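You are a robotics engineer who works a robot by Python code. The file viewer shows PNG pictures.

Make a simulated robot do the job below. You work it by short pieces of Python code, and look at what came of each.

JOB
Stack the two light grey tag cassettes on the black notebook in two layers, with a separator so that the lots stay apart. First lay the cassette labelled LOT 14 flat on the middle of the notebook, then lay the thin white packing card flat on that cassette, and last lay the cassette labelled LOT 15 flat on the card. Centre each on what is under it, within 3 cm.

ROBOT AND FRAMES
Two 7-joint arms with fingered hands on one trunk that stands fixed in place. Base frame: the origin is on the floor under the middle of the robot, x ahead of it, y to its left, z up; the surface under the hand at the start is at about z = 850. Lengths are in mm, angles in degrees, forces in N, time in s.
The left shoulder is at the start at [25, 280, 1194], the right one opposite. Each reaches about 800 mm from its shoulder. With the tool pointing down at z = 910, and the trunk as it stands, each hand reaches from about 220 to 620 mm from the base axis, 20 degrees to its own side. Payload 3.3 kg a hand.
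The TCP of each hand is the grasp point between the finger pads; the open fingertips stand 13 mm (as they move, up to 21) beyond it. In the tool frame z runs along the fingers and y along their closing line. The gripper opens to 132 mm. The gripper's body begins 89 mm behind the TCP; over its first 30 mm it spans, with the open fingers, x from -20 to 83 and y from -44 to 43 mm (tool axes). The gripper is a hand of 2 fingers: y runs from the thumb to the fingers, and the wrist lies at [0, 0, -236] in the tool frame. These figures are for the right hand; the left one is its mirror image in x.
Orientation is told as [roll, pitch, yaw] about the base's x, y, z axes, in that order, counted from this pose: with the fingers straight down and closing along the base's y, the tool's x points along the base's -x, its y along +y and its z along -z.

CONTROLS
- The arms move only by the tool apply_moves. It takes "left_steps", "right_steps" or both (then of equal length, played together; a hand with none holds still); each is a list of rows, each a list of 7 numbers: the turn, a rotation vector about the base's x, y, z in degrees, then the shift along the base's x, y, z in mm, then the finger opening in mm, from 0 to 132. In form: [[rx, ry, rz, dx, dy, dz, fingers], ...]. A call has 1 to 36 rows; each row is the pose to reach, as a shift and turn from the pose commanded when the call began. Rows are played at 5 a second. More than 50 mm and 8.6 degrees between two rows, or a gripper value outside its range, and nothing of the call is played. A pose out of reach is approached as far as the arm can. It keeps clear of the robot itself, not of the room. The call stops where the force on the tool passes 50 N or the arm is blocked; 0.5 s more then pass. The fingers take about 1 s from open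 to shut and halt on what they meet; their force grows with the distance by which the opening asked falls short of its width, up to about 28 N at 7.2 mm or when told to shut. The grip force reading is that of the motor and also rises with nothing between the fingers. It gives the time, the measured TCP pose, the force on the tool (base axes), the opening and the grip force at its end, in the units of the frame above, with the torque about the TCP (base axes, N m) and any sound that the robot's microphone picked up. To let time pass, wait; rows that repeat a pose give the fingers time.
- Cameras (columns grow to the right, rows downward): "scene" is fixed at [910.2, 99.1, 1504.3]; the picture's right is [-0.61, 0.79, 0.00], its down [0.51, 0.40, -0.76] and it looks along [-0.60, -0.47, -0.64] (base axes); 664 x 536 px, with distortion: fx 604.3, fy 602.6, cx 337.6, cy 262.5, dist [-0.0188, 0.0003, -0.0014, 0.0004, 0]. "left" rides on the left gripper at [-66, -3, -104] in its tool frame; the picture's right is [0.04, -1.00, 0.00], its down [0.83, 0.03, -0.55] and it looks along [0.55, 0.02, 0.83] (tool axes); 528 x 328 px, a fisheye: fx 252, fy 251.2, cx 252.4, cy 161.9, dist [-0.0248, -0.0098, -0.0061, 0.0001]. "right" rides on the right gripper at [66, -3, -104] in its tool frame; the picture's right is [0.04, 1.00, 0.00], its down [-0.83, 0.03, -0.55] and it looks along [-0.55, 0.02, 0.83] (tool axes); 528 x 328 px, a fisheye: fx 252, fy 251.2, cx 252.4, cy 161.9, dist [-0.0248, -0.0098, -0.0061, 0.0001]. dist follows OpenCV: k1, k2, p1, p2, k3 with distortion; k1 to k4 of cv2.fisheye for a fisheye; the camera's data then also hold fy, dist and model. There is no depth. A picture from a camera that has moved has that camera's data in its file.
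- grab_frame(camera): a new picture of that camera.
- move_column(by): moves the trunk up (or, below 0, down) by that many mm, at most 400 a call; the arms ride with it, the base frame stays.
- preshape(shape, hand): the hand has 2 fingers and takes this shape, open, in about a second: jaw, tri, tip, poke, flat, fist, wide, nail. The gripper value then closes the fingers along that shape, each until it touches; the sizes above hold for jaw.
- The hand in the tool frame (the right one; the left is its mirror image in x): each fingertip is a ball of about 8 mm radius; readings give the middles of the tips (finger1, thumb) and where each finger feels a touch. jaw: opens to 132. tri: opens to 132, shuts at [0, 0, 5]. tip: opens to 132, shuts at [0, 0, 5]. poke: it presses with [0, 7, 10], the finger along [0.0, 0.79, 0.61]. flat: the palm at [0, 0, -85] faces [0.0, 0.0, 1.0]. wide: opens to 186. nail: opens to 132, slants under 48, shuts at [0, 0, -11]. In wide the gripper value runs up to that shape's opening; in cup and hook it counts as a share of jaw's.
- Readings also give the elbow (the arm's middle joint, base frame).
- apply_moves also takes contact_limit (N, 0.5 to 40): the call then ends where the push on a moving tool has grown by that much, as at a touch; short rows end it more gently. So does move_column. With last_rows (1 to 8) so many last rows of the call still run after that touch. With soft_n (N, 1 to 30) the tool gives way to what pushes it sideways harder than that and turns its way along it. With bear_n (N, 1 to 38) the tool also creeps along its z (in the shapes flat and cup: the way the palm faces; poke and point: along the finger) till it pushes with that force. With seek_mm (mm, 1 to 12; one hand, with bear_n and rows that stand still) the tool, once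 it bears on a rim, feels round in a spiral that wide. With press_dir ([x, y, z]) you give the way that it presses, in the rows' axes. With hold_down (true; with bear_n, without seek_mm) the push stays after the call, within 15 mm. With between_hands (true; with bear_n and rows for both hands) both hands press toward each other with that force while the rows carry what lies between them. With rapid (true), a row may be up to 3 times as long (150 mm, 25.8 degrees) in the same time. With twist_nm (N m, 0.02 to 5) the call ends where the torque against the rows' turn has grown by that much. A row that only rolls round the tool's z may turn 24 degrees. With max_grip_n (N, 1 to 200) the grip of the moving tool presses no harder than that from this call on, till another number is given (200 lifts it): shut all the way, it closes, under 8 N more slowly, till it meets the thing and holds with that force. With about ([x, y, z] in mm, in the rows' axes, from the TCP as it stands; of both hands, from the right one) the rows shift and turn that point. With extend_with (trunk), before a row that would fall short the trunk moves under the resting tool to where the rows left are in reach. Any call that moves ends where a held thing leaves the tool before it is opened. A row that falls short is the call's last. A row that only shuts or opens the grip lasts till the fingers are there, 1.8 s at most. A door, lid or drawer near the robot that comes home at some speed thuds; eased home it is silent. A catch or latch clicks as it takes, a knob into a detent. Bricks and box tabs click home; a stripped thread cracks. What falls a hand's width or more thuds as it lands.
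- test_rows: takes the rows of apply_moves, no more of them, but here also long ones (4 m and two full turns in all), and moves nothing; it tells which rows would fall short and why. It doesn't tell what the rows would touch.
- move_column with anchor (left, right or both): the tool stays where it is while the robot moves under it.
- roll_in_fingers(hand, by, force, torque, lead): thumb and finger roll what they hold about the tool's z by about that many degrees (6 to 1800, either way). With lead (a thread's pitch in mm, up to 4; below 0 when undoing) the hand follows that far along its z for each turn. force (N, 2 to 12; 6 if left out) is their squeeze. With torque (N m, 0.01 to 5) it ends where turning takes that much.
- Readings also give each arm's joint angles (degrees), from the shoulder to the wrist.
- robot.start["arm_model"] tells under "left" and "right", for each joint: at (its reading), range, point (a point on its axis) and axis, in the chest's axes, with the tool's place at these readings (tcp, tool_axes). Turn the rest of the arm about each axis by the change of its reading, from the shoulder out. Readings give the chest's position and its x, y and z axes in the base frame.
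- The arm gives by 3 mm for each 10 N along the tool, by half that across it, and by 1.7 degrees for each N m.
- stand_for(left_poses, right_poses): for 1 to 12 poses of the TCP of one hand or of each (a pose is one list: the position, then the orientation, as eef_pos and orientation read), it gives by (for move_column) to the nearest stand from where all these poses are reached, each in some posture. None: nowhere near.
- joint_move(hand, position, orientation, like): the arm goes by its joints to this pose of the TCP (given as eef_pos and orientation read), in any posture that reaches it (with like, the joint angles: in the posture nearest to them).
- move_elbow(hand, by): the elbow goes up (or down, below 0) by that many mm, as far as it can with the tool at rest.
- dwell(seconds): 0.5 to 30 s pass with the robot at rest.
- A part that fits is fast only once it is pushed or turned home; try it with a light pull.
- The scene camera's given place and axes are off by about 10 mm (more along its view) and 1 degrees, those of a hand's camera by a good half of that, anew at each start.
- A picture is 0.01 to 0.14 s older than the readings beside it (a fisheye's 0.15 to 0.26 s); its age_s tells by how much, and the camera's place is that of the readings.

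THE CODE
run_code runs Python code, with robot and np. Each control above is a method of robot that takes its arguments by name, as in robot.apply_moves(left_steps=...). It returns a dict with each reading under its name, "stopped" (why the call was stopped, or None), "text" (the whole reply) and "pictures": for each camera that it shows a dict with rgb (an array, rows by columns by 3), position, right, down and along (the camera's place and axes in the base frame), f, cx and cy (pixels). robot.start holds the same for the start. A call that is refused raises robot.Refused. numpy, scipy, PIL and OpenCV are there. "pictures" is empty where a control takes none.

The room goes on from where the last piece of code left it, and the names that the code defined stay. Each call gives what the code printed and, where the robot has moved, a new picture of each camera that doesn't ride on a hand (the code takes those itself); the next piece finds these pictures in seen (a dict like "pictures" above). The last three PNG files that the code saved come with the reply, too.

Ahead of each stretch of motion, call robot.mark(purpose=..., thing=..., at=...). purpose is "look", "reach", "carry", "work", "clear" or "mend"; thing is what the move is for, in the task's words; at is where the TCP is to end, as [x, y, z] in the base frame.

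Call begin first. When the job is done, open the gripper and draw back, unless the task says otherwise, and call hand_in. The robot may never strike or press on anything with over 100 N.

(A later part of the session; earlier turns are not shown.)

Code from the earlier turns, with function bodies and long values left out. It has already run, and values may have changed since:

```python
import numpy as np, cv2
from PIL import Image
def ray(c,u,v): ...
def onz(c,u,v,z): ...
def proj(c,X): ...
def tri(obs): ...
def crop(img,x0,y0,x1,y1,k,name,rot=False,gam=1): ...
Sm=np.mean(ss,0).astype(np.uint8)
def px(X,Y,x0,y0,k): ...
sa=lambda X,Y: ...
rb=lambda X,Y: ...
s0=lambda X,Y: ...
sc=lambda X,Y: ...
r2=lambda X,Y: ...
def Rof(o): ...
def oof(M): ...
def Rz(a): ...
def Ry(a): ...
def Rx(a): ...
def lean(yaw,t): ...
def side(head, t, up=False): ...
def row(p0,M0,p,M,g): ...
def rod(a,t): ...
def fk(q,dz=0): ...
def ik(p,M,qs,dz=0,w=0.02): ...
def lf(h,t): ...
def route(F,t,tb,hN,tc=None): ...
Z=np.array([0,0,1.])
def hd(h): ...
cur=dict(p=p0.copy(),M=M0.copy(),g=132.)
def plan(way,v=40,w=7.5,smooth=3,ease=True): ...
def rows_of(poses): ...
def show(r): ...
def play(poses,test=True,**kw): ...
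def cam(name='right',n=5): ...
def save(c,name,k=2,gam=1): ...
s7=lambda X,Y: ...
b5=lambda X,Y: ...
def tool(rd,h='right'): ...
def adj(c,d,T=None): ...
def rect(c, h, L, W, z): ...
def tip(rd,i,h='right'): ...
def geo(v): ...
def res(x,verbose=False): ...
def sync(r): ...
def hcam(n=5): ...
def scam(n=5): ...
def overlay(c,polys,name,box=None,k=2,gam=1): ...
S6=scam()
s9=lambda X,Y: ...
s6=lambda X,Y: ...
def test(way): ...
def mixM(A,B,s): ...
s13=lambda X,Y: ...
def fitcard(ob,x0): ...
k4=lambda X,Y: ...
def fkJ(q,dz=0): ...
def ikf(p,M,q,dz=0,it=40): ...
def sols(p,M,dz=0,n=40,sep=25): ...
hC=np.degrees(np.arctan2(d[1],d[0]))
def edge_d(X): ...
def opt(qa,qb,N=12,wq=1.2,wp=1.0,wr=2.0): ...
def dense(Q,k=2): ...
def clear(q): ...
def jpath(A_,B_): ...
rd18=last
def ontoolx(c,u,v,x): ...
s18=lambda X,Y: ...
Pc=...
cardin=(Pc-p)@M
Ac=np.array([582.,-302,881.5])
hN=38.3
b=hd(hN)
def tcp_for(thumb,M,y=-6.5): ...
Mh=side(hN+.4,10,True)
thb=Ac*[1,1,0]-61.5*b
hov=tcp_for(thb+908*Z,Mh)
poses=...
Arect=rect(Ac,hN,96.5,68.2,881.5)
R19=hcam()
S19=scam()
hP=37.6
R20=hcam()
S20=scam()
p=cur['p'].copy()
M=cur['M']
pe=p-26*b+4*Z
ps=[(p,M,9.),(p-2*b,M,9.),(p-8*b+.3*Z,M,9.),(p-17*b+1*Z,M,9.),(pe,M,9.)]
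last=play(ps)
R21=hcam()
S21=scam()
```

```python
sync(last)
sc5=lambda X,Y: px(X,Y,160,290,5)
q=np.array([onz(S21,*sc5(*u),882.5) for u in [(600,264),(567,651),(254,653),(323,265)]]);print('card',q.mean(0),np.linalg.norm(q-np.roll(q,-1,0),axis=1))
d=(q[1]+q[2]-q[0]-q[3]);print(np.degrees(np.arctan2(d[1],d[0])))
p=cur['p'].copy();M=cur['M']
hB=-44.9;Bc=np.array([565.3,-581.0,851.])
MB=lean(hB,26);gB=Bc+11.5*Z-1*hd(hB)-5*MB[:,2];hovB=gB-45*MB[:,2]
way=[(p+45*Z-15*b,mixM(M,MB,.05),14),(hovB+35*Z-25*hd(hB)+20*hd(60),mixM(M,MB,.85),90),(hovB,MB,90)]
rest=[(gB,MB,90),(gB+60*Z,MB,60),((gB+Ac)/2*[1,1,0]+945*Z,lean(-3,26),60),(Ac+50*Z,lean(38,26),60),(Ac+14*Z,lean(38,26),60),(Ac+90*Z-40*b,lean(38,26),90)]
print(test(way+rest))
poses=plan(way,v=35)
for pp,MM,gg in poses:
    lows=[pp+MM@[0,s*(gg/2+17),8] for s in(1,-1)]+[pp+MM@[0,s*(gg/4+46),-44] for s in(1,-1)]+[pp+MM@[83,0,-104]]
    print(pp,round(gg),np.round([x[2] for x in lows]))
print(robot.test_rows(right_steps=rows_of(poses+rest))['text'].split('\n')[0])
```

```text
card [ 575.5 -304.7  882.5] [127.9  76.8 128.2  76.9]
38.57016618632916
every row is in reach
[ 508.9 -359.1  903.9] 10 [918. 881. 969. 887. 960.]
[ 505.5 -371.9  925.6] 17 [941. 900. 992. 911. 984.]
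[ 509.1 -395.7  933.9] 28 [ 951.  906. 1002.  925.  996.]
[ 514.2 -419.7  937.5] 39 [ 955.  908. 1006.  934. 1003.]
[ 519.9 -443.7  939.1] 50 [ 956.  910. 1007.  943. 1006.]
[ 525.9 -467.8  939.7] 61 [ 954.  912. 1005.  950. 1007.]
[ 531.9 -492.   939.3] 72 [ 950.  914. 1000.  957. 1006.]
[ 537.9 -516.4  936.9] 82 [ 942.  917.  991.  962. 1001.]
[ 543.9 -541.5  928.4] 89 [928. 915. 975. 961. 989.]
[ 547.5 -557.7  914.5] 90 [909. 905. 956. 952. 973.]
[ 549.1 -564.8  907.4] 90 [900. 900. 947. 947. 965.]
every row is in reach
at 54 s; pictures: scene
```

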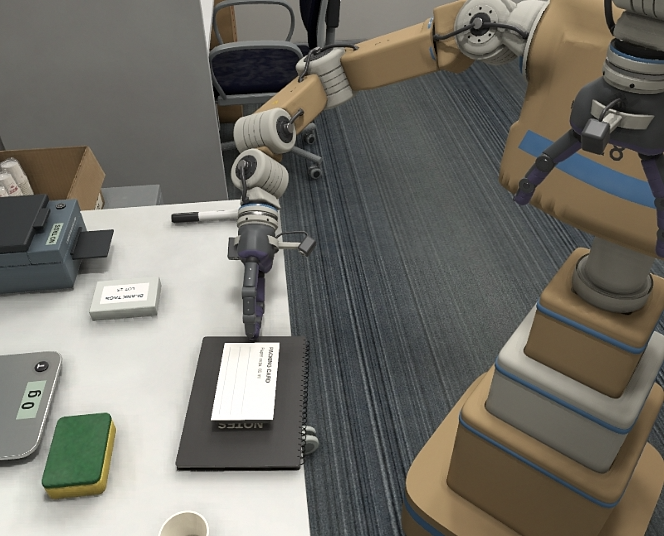

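```python
robot.mark(purpose='reach',thing='cassette LOT 15',at=list(map(float,gB)))
last=play(poses,test=False,max_grip_n=20);rd22=last
Bt=rect(Bc,hB,96.5,68.2,869.5)
R22=hcam();overlay(R22,[Bt,Bt-18.5*Z],'r.png')
S22=scam();overlay(S22,[Bt,[tip(last,0),tip(last,1)]],'a.png',(40,190,200,340),6)
```

```text
stopped None
time 56.4
right_eef_pos [551.0, -564.2, 907.7]
right_orientation [-0.4, -26.1, -44.5]
right_wrist_force [-0.5, -0.1, 0.2]
right_moment [0.0, 0.02, 0.0]
right_width 88.5
right_gripper_force 0.0
right_fingertips [[0.2, 53.2, 5.4], [0.3, -53.3, 5.5]]
right_joint angles [88.1, 45.0, -79.8, 44.6, -73.5, -25.0, 38.5]
right_elbow [248.2, -467.1, 1181.3]
chest position [8.9, -2.5, 1189.2]
at 56 s; pictures: scene, r.png, a.png
```

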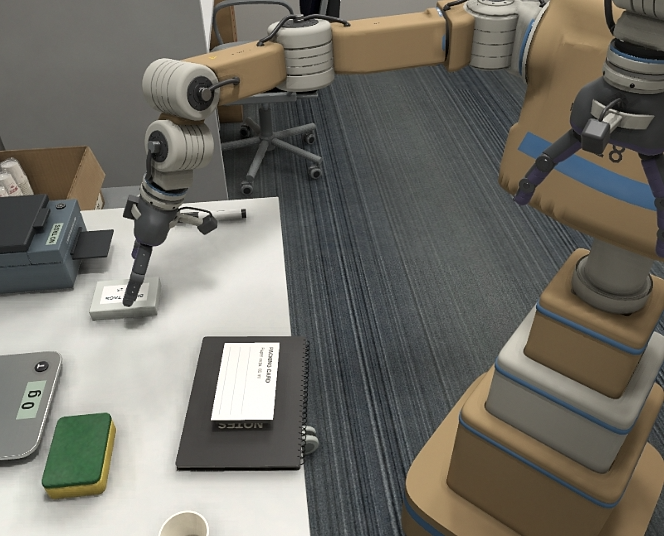

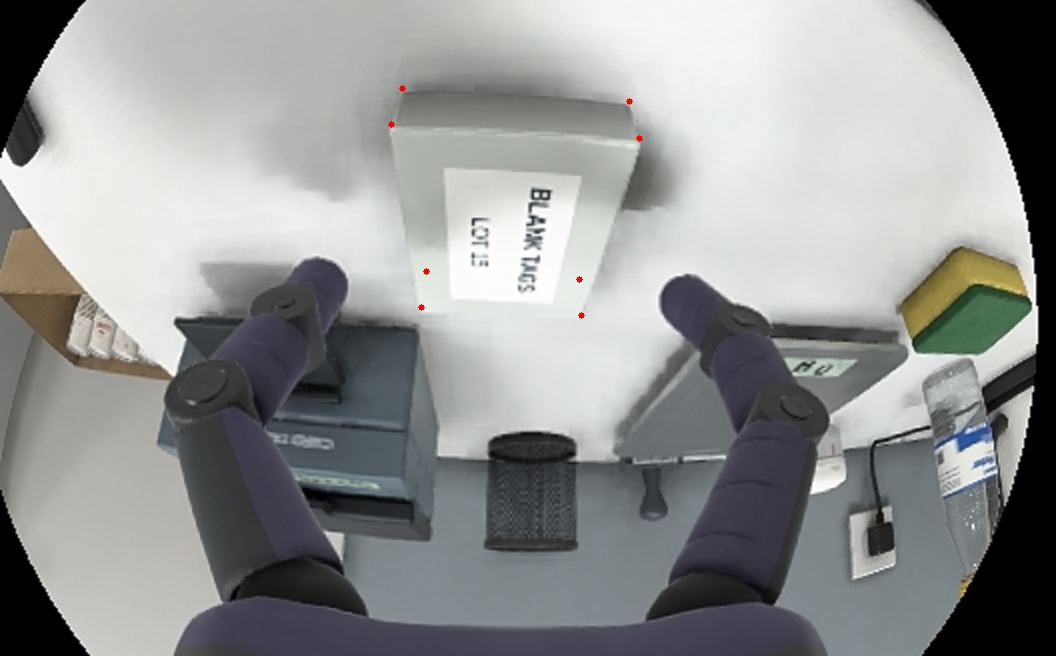

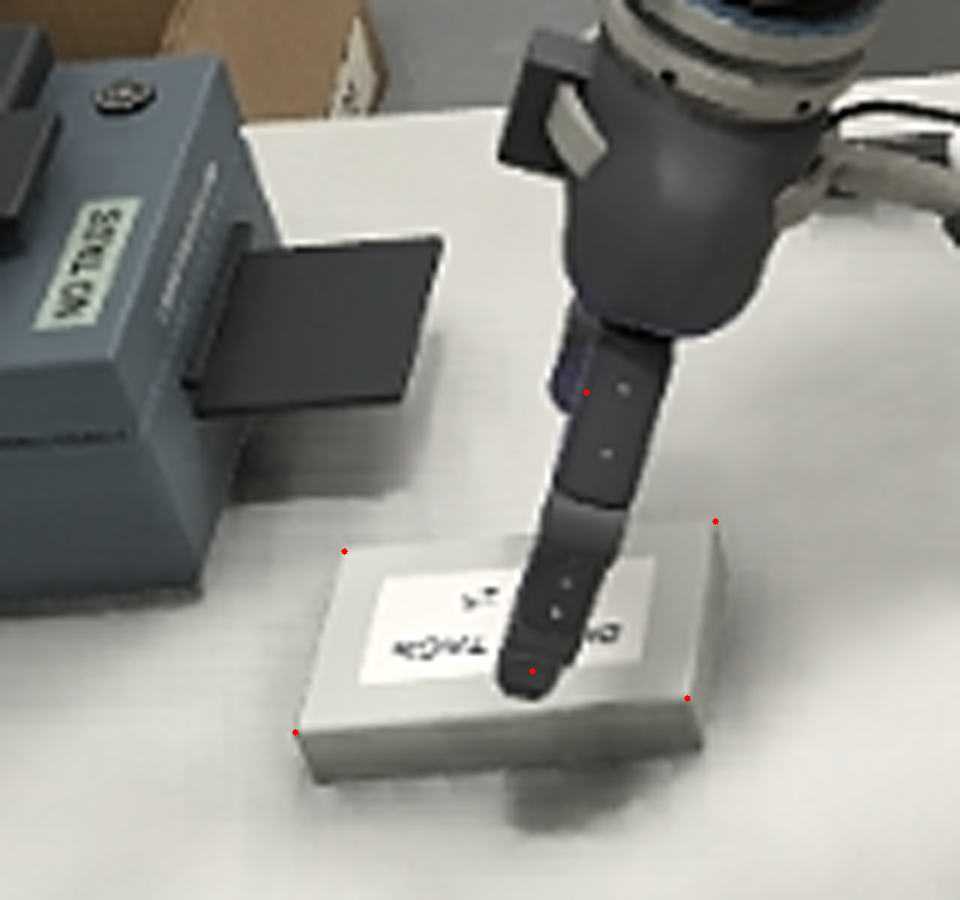

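```python
sync(last)
gB=Bc+12.3*Z+0.5*hd(hB)-5*MB[:,2]
robot.mark(purpose='reach',thing='cassette LOT 15',at=list(map(float,gB)))
poses=plan([(gB,MB,88)],v=16)
last=play(poses+[(gB,MB,50.)],max_grip_n=20);rd23=last
R23=hcam();overlay(R23,[Bt,Bt-18.5*Z],'r.png')
```

```text
stopped None
time 59.6
right_eef_pos [562.5, -581.8, 867.6]
right_orientation [0.1, -26.1, -44.8]
right_wrist_force [0.7, 0.0, 0.6]
right_moment [-0.01, 0.03, 0.03]
right_width 63.3
right_gripper_force 19.8
right_fingertips [[0.2, 36.9, 4.8], [-0.2, -42.7, 5.3]]
right_joint angles [84.3, 39.3, -81.9, 29.0, -63.8, -19.5, 28.9]
right_elbow [267.4, -440.8, 1160.1]
chest position [9.0, -2.7, 1189.2]
>> right_touch: [[0.0, 33.2, 4.9], [0.2, -36.6, 5.2]]
at 60 s; pictures: scene, r.png
```

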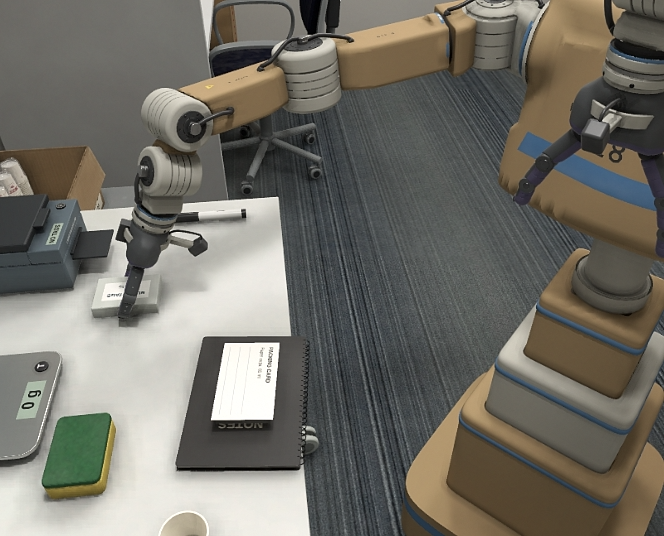

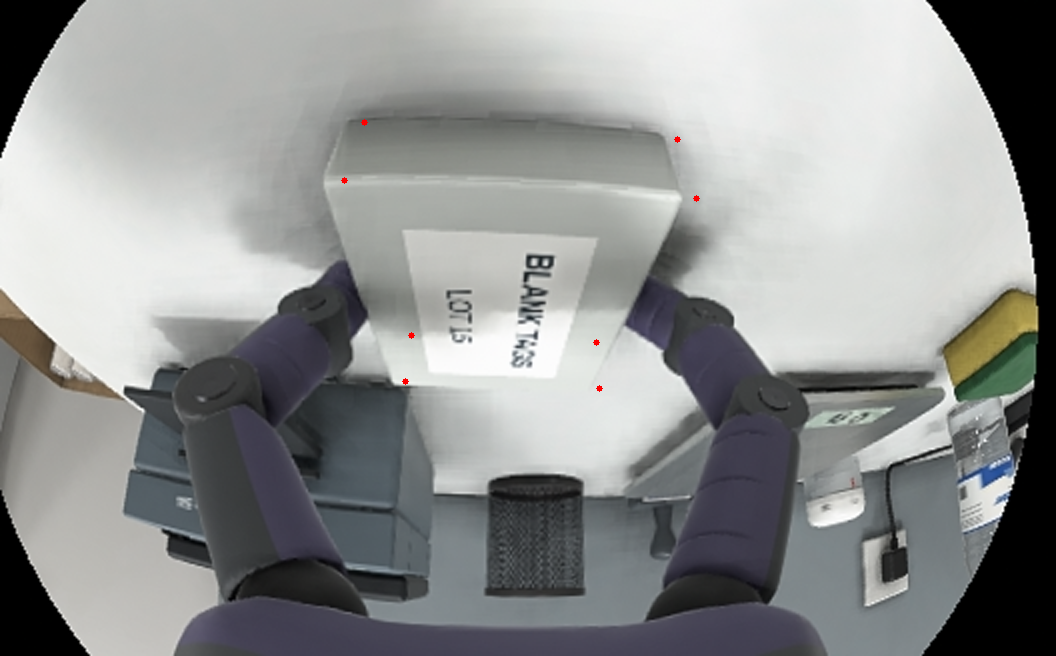

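```python
sync(last)
pB,MBg=tool(last)
cB=Bc-0.7*hd(hB);cB=cB+MBg[:,1]*(-2.3-(cB-pB)@MBg[:,1])
boxB=np.vstack([rect(cB,hB,96.5,68.2,851),rect(cB,hB,96.5,68.2,869.5)])
inB=(boxB-pB)@MBg;cinB=(cB-pB)@MBg
MT=Rz(38.4-hB)@MBg;Tc=np.array([580.,-303.2,883.]);pT=Tc-MT@cinB
robot.mark(purpose='carry',thing='cassette LOT 15',at=list(map(float,pT)))
poses=plan([(pB+55*Z-10*hd(hB),MBg,50),((pB+pT)/2*[1,1,0]+942*Z-12*hd(0),Rz(42)@MBg,50),(pT+40*Z-10*b,MT,50),(pT+12*Z,MT,50)],v=30)
for pp,MM,_ in poses[::2]:
    c=inB@MM.T+pp;print(pp,round(c[:,2].min()),round(np.linalg.norm(c[:4,:2]-Tc[:2],axis=1).min()))
last=play(poses);rd24=last
p,M=tool(last);Kr=rect((577.3,-304),38.5,127,76.2,882.5)
R24=hcam();overlay(R24,[inB@M.T+p,Kr],'r.png')
S24=scam();overlay(S24,[inB@M.T+p,Kr],'a.png',(160,290,330,480),5)
```

```text
[ 561.  -580.3  879.3] 863 223
[ 556.5 -554.1  920.7] 904 201
[ 556.9 -506.6  932.6] 916 164
[ 558.5 -459.5  937.9] 921 134
[ 561.3 -412.1  940.6] 924 77
[ 565.2 -364.3  940.5] 924 24
[ 571.2 -315.   933.6] 917 44
[ 578.  -301.9  911.6] 895 59
stopped None
time 63.6
right_eef_pos [577.9, -301.5, 911.6]
right_orientation [0.3, -25.9, 38.2]
right_wrist_force [-0.2, -0.5, -0.2]
right_moment [0.0, 0.03, -0.01]
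right_width 63.0
right_gripper_force 20.3
right_fingertips [[0.2, 36.9, 4.8], [-0.2, -42.7, 5.3]]
right_joint angles [87.7, 36.7, -80.3, 59.7, -69.8, 0.8, -16.4]
right_elbow [275.7, -432.0, 1176.5]
chest position [10.0, -2.2, 1190.2]
>> right_touch: [[-0.1, 33.2, 4.9], [0.2, -37.3, 5.8]]
at 64 s; pictures: scene, r.png, a.png
```

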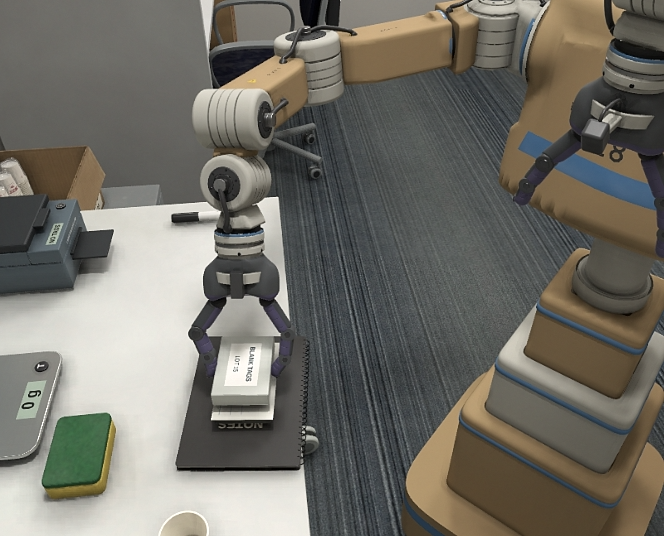

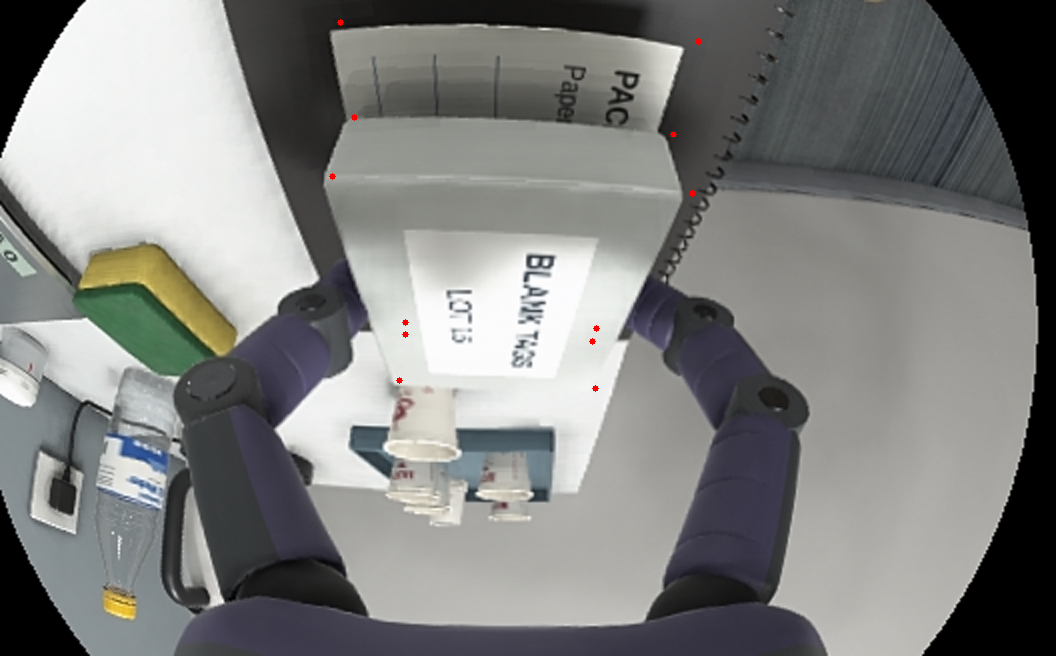

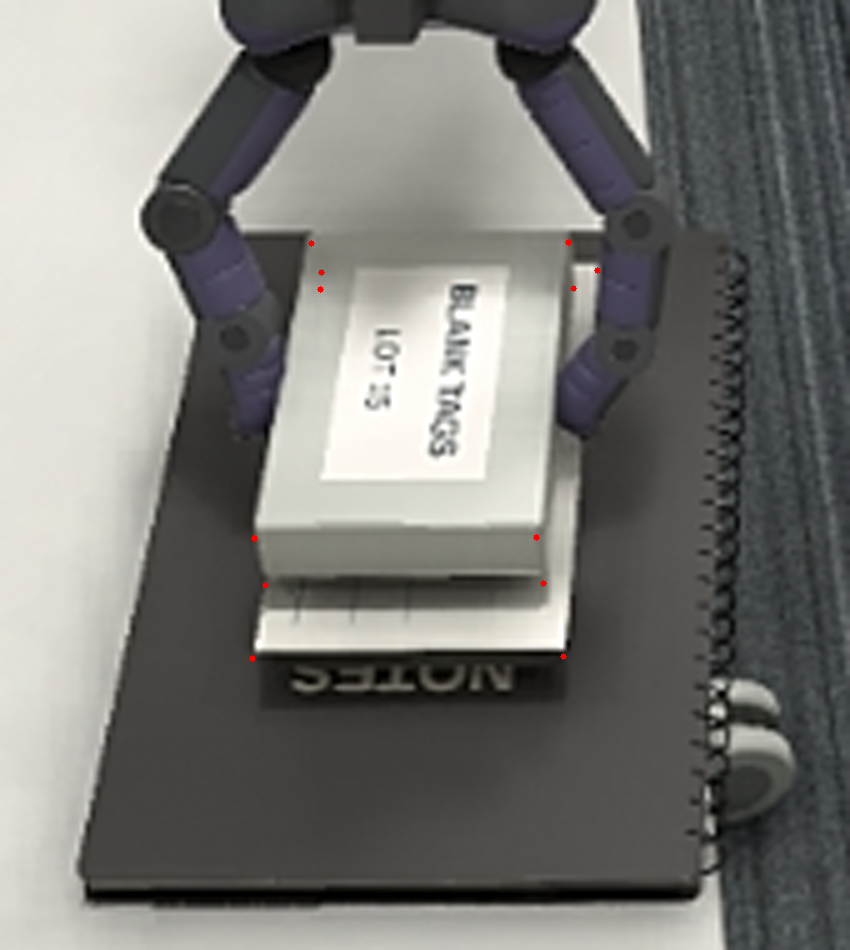

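```python
sync(last)
xy=cur['p'][:2]+0.5*b[:2]
ps=[(np.r_[xy,z],cur['M'],50.) for z in (907,903,900.5,898.5,896.5,894.5)]
last=play(ps,test=False,contact_limit=3);rd25=last
p,M=tool(last)
R25=hcam();overlay(R25,[inB@M.T+p,Kr],'r.png')
S25=scam();overlay(S25,[inB@M.T+p,Kr],'a.png',(160,290,330,480),5)
```

```text
stopped stopped in row 5 (right hand): the force on the tool changed by as much as was asked; the commanded pose now lies on the row's line, as far along as the tool got
time 65.2
right_eef_pos [578.3, -301.0, 900.1]
right_orientation [0.3, -25.9, 38.3]
right_wrist_force [0.2, 0.0, -0.1]
right_moment [-0.01, -0.01, 0.02]
right_width 62.9
right_gripper_force 20.0
right_fingertips [[0.2, 36.9, 4.8], [-0.2, -42.7, 5.3]]
right_joint angles [86.3, 36.5, -80.4, 59.5, -68.4, 0.4, -16.9]
right_elbow [274.1, -429.4, 1171.0]
chest position [9.9, -2.1, 1190.2]
>> right_touch: [[-0.6, 33.8, 4.1], [-0.3, -36.8, 4.9]]
at 65 s; pictures: scene, r.png, a.png
```

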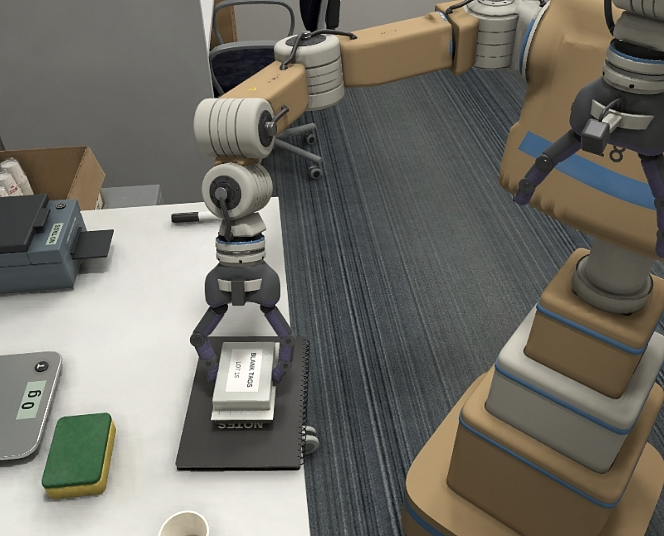

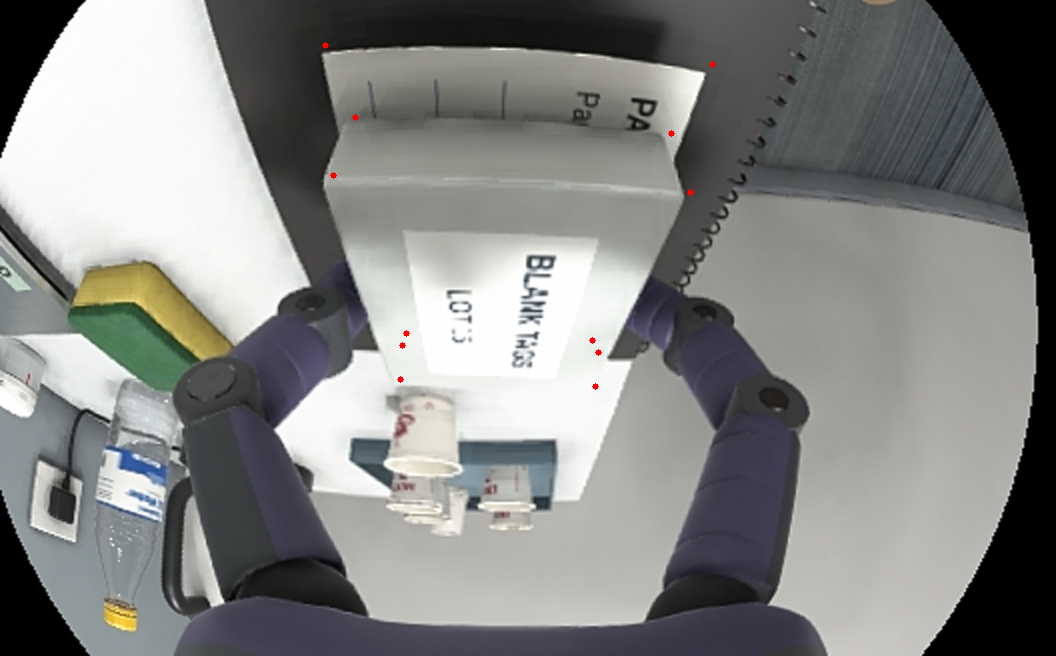

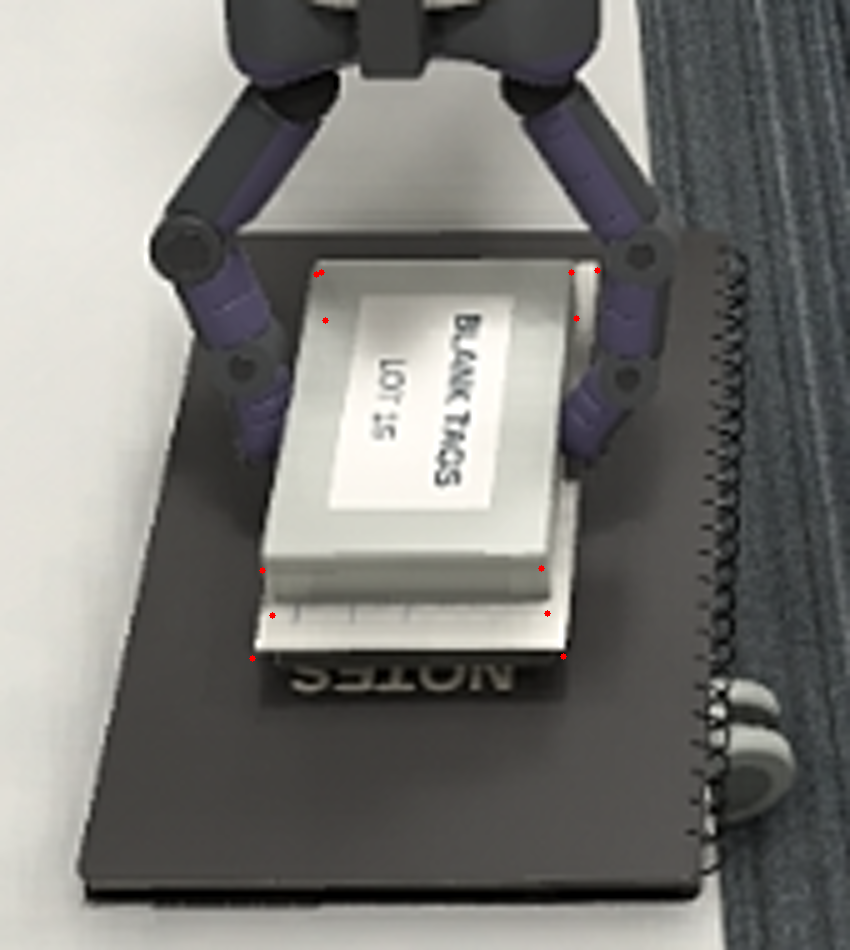

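```python
sync(last)
p=cur['p'].copy();M=cur['M'];z=M[:,2]
pe=p-95*z-45*b+25*Z
robot.mark(purpose='clear',thing='cassette LOT 15',at=list(map(float,pe)))
first=[(p,M,76.),(p,M,90.),(p,M,92.)]
cur_=dict(cur);cur['g']=92.
rest=plan([(p-55*z,M,92),(pe,M,100)],v=28);cur.update(cur_)
last=play(first+rest);rd26=last
R26=hcam();save(R26,'r.png')
S26=scam(8);crop(S26['rgb'],160,290,330,480,5,'a.png')
df=np.abs(S26['rgb'].astype(int)-Sm.astype(int)).max(2)
Image.fromarray(np.clip(df*4,0,255).astype(np.uint8)).save('d.png')
```

```text
stopped None
time 73.5
right_eef_pos [510.6, -354.9, 1010.7]
right_orientation [0.2, -25.9, 38.1]
right_wrist_force [0.3, -0.3, -0.4]
right_moment [-0.01, 0.0, 0.01]
right_width 99.9
right_gripper_force 0.1
right_fingertips [[0.0, 58.1, 6.8], [-0.4, -57.6, 4.4]]
right_joint angles [111.5, 53.5, -98.0, 84.4, -72.8, 13.7, -3.3]
right_elbow [209.3, -495.7, 1250.7]
chest position [9.9, -2.0, 1188.6]
at 73 s; pictures: scene, r.png, a.png, d.png
```

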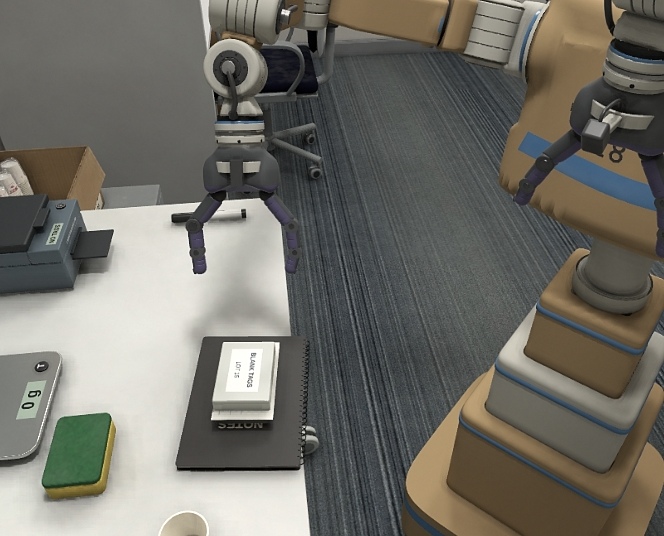

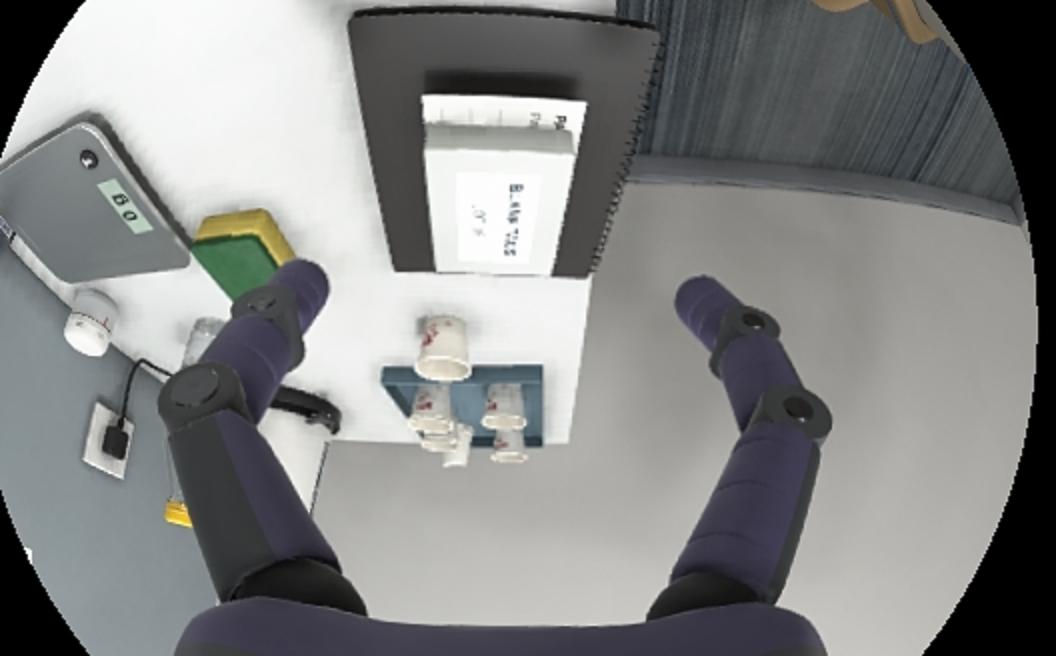

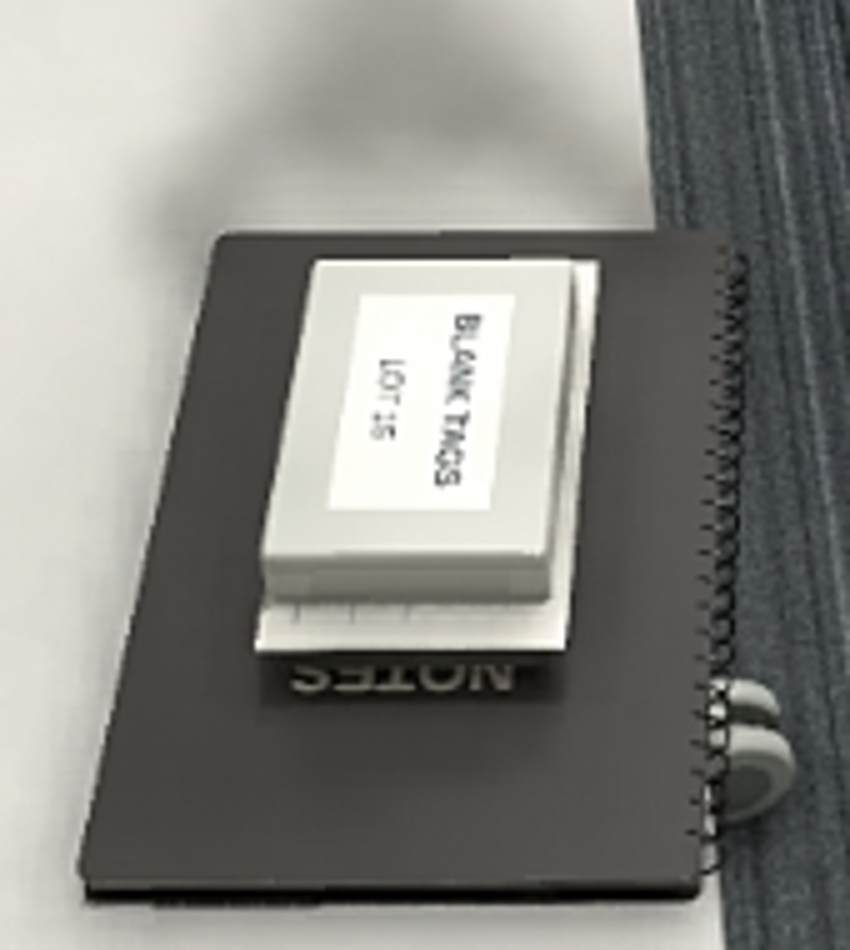

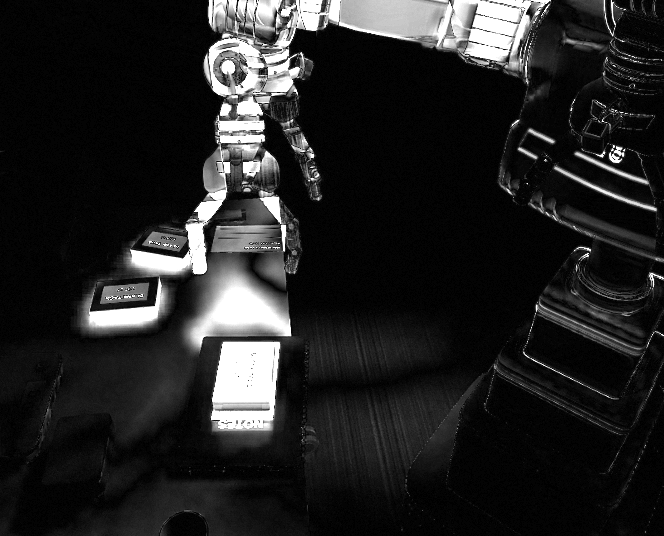

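```python
def cen(c,us,z): return np.array([onz(c,*u,z) for u in us]).mean(0)[:2]
nb=cen(S26,[sc5(*u) for u in [(215,232),(733,232),(702,880),(76,880)]],863.5)
a14=cen(S6,[s6(*u) for u in [(616,523),(603,702),(430,702),(462,523)]],882)
cd=cen(S26,[sc5(*u) for u in [(600,262),(567,650),(254,652),(323,264)]],883)
b15=cen(S26,[sc5(*u) for u in [(574,259),(548,553),(261,555),(315,260)]],901.5)
print(nb,a14,cd,b15)
print('14 on notebook',np.linalg.norm(a14-nb),'card on 14',np.linalg.norm(cd-a14),'15 on card',np.linalg.norm(b15-cd))
```

```text
[ 584.6 -299.2] [ 580.5 -302.3] [ 575.5 -304.7] [ 576.3 -305.5]
14 on notebook 5.087341349637169 card on 14 5.619339645456756 15 on card 1.2398100725956969
at 73 s; pictures: none, as the robot has not moved
```

Request:
hand_in()

```text
Handed in.
```

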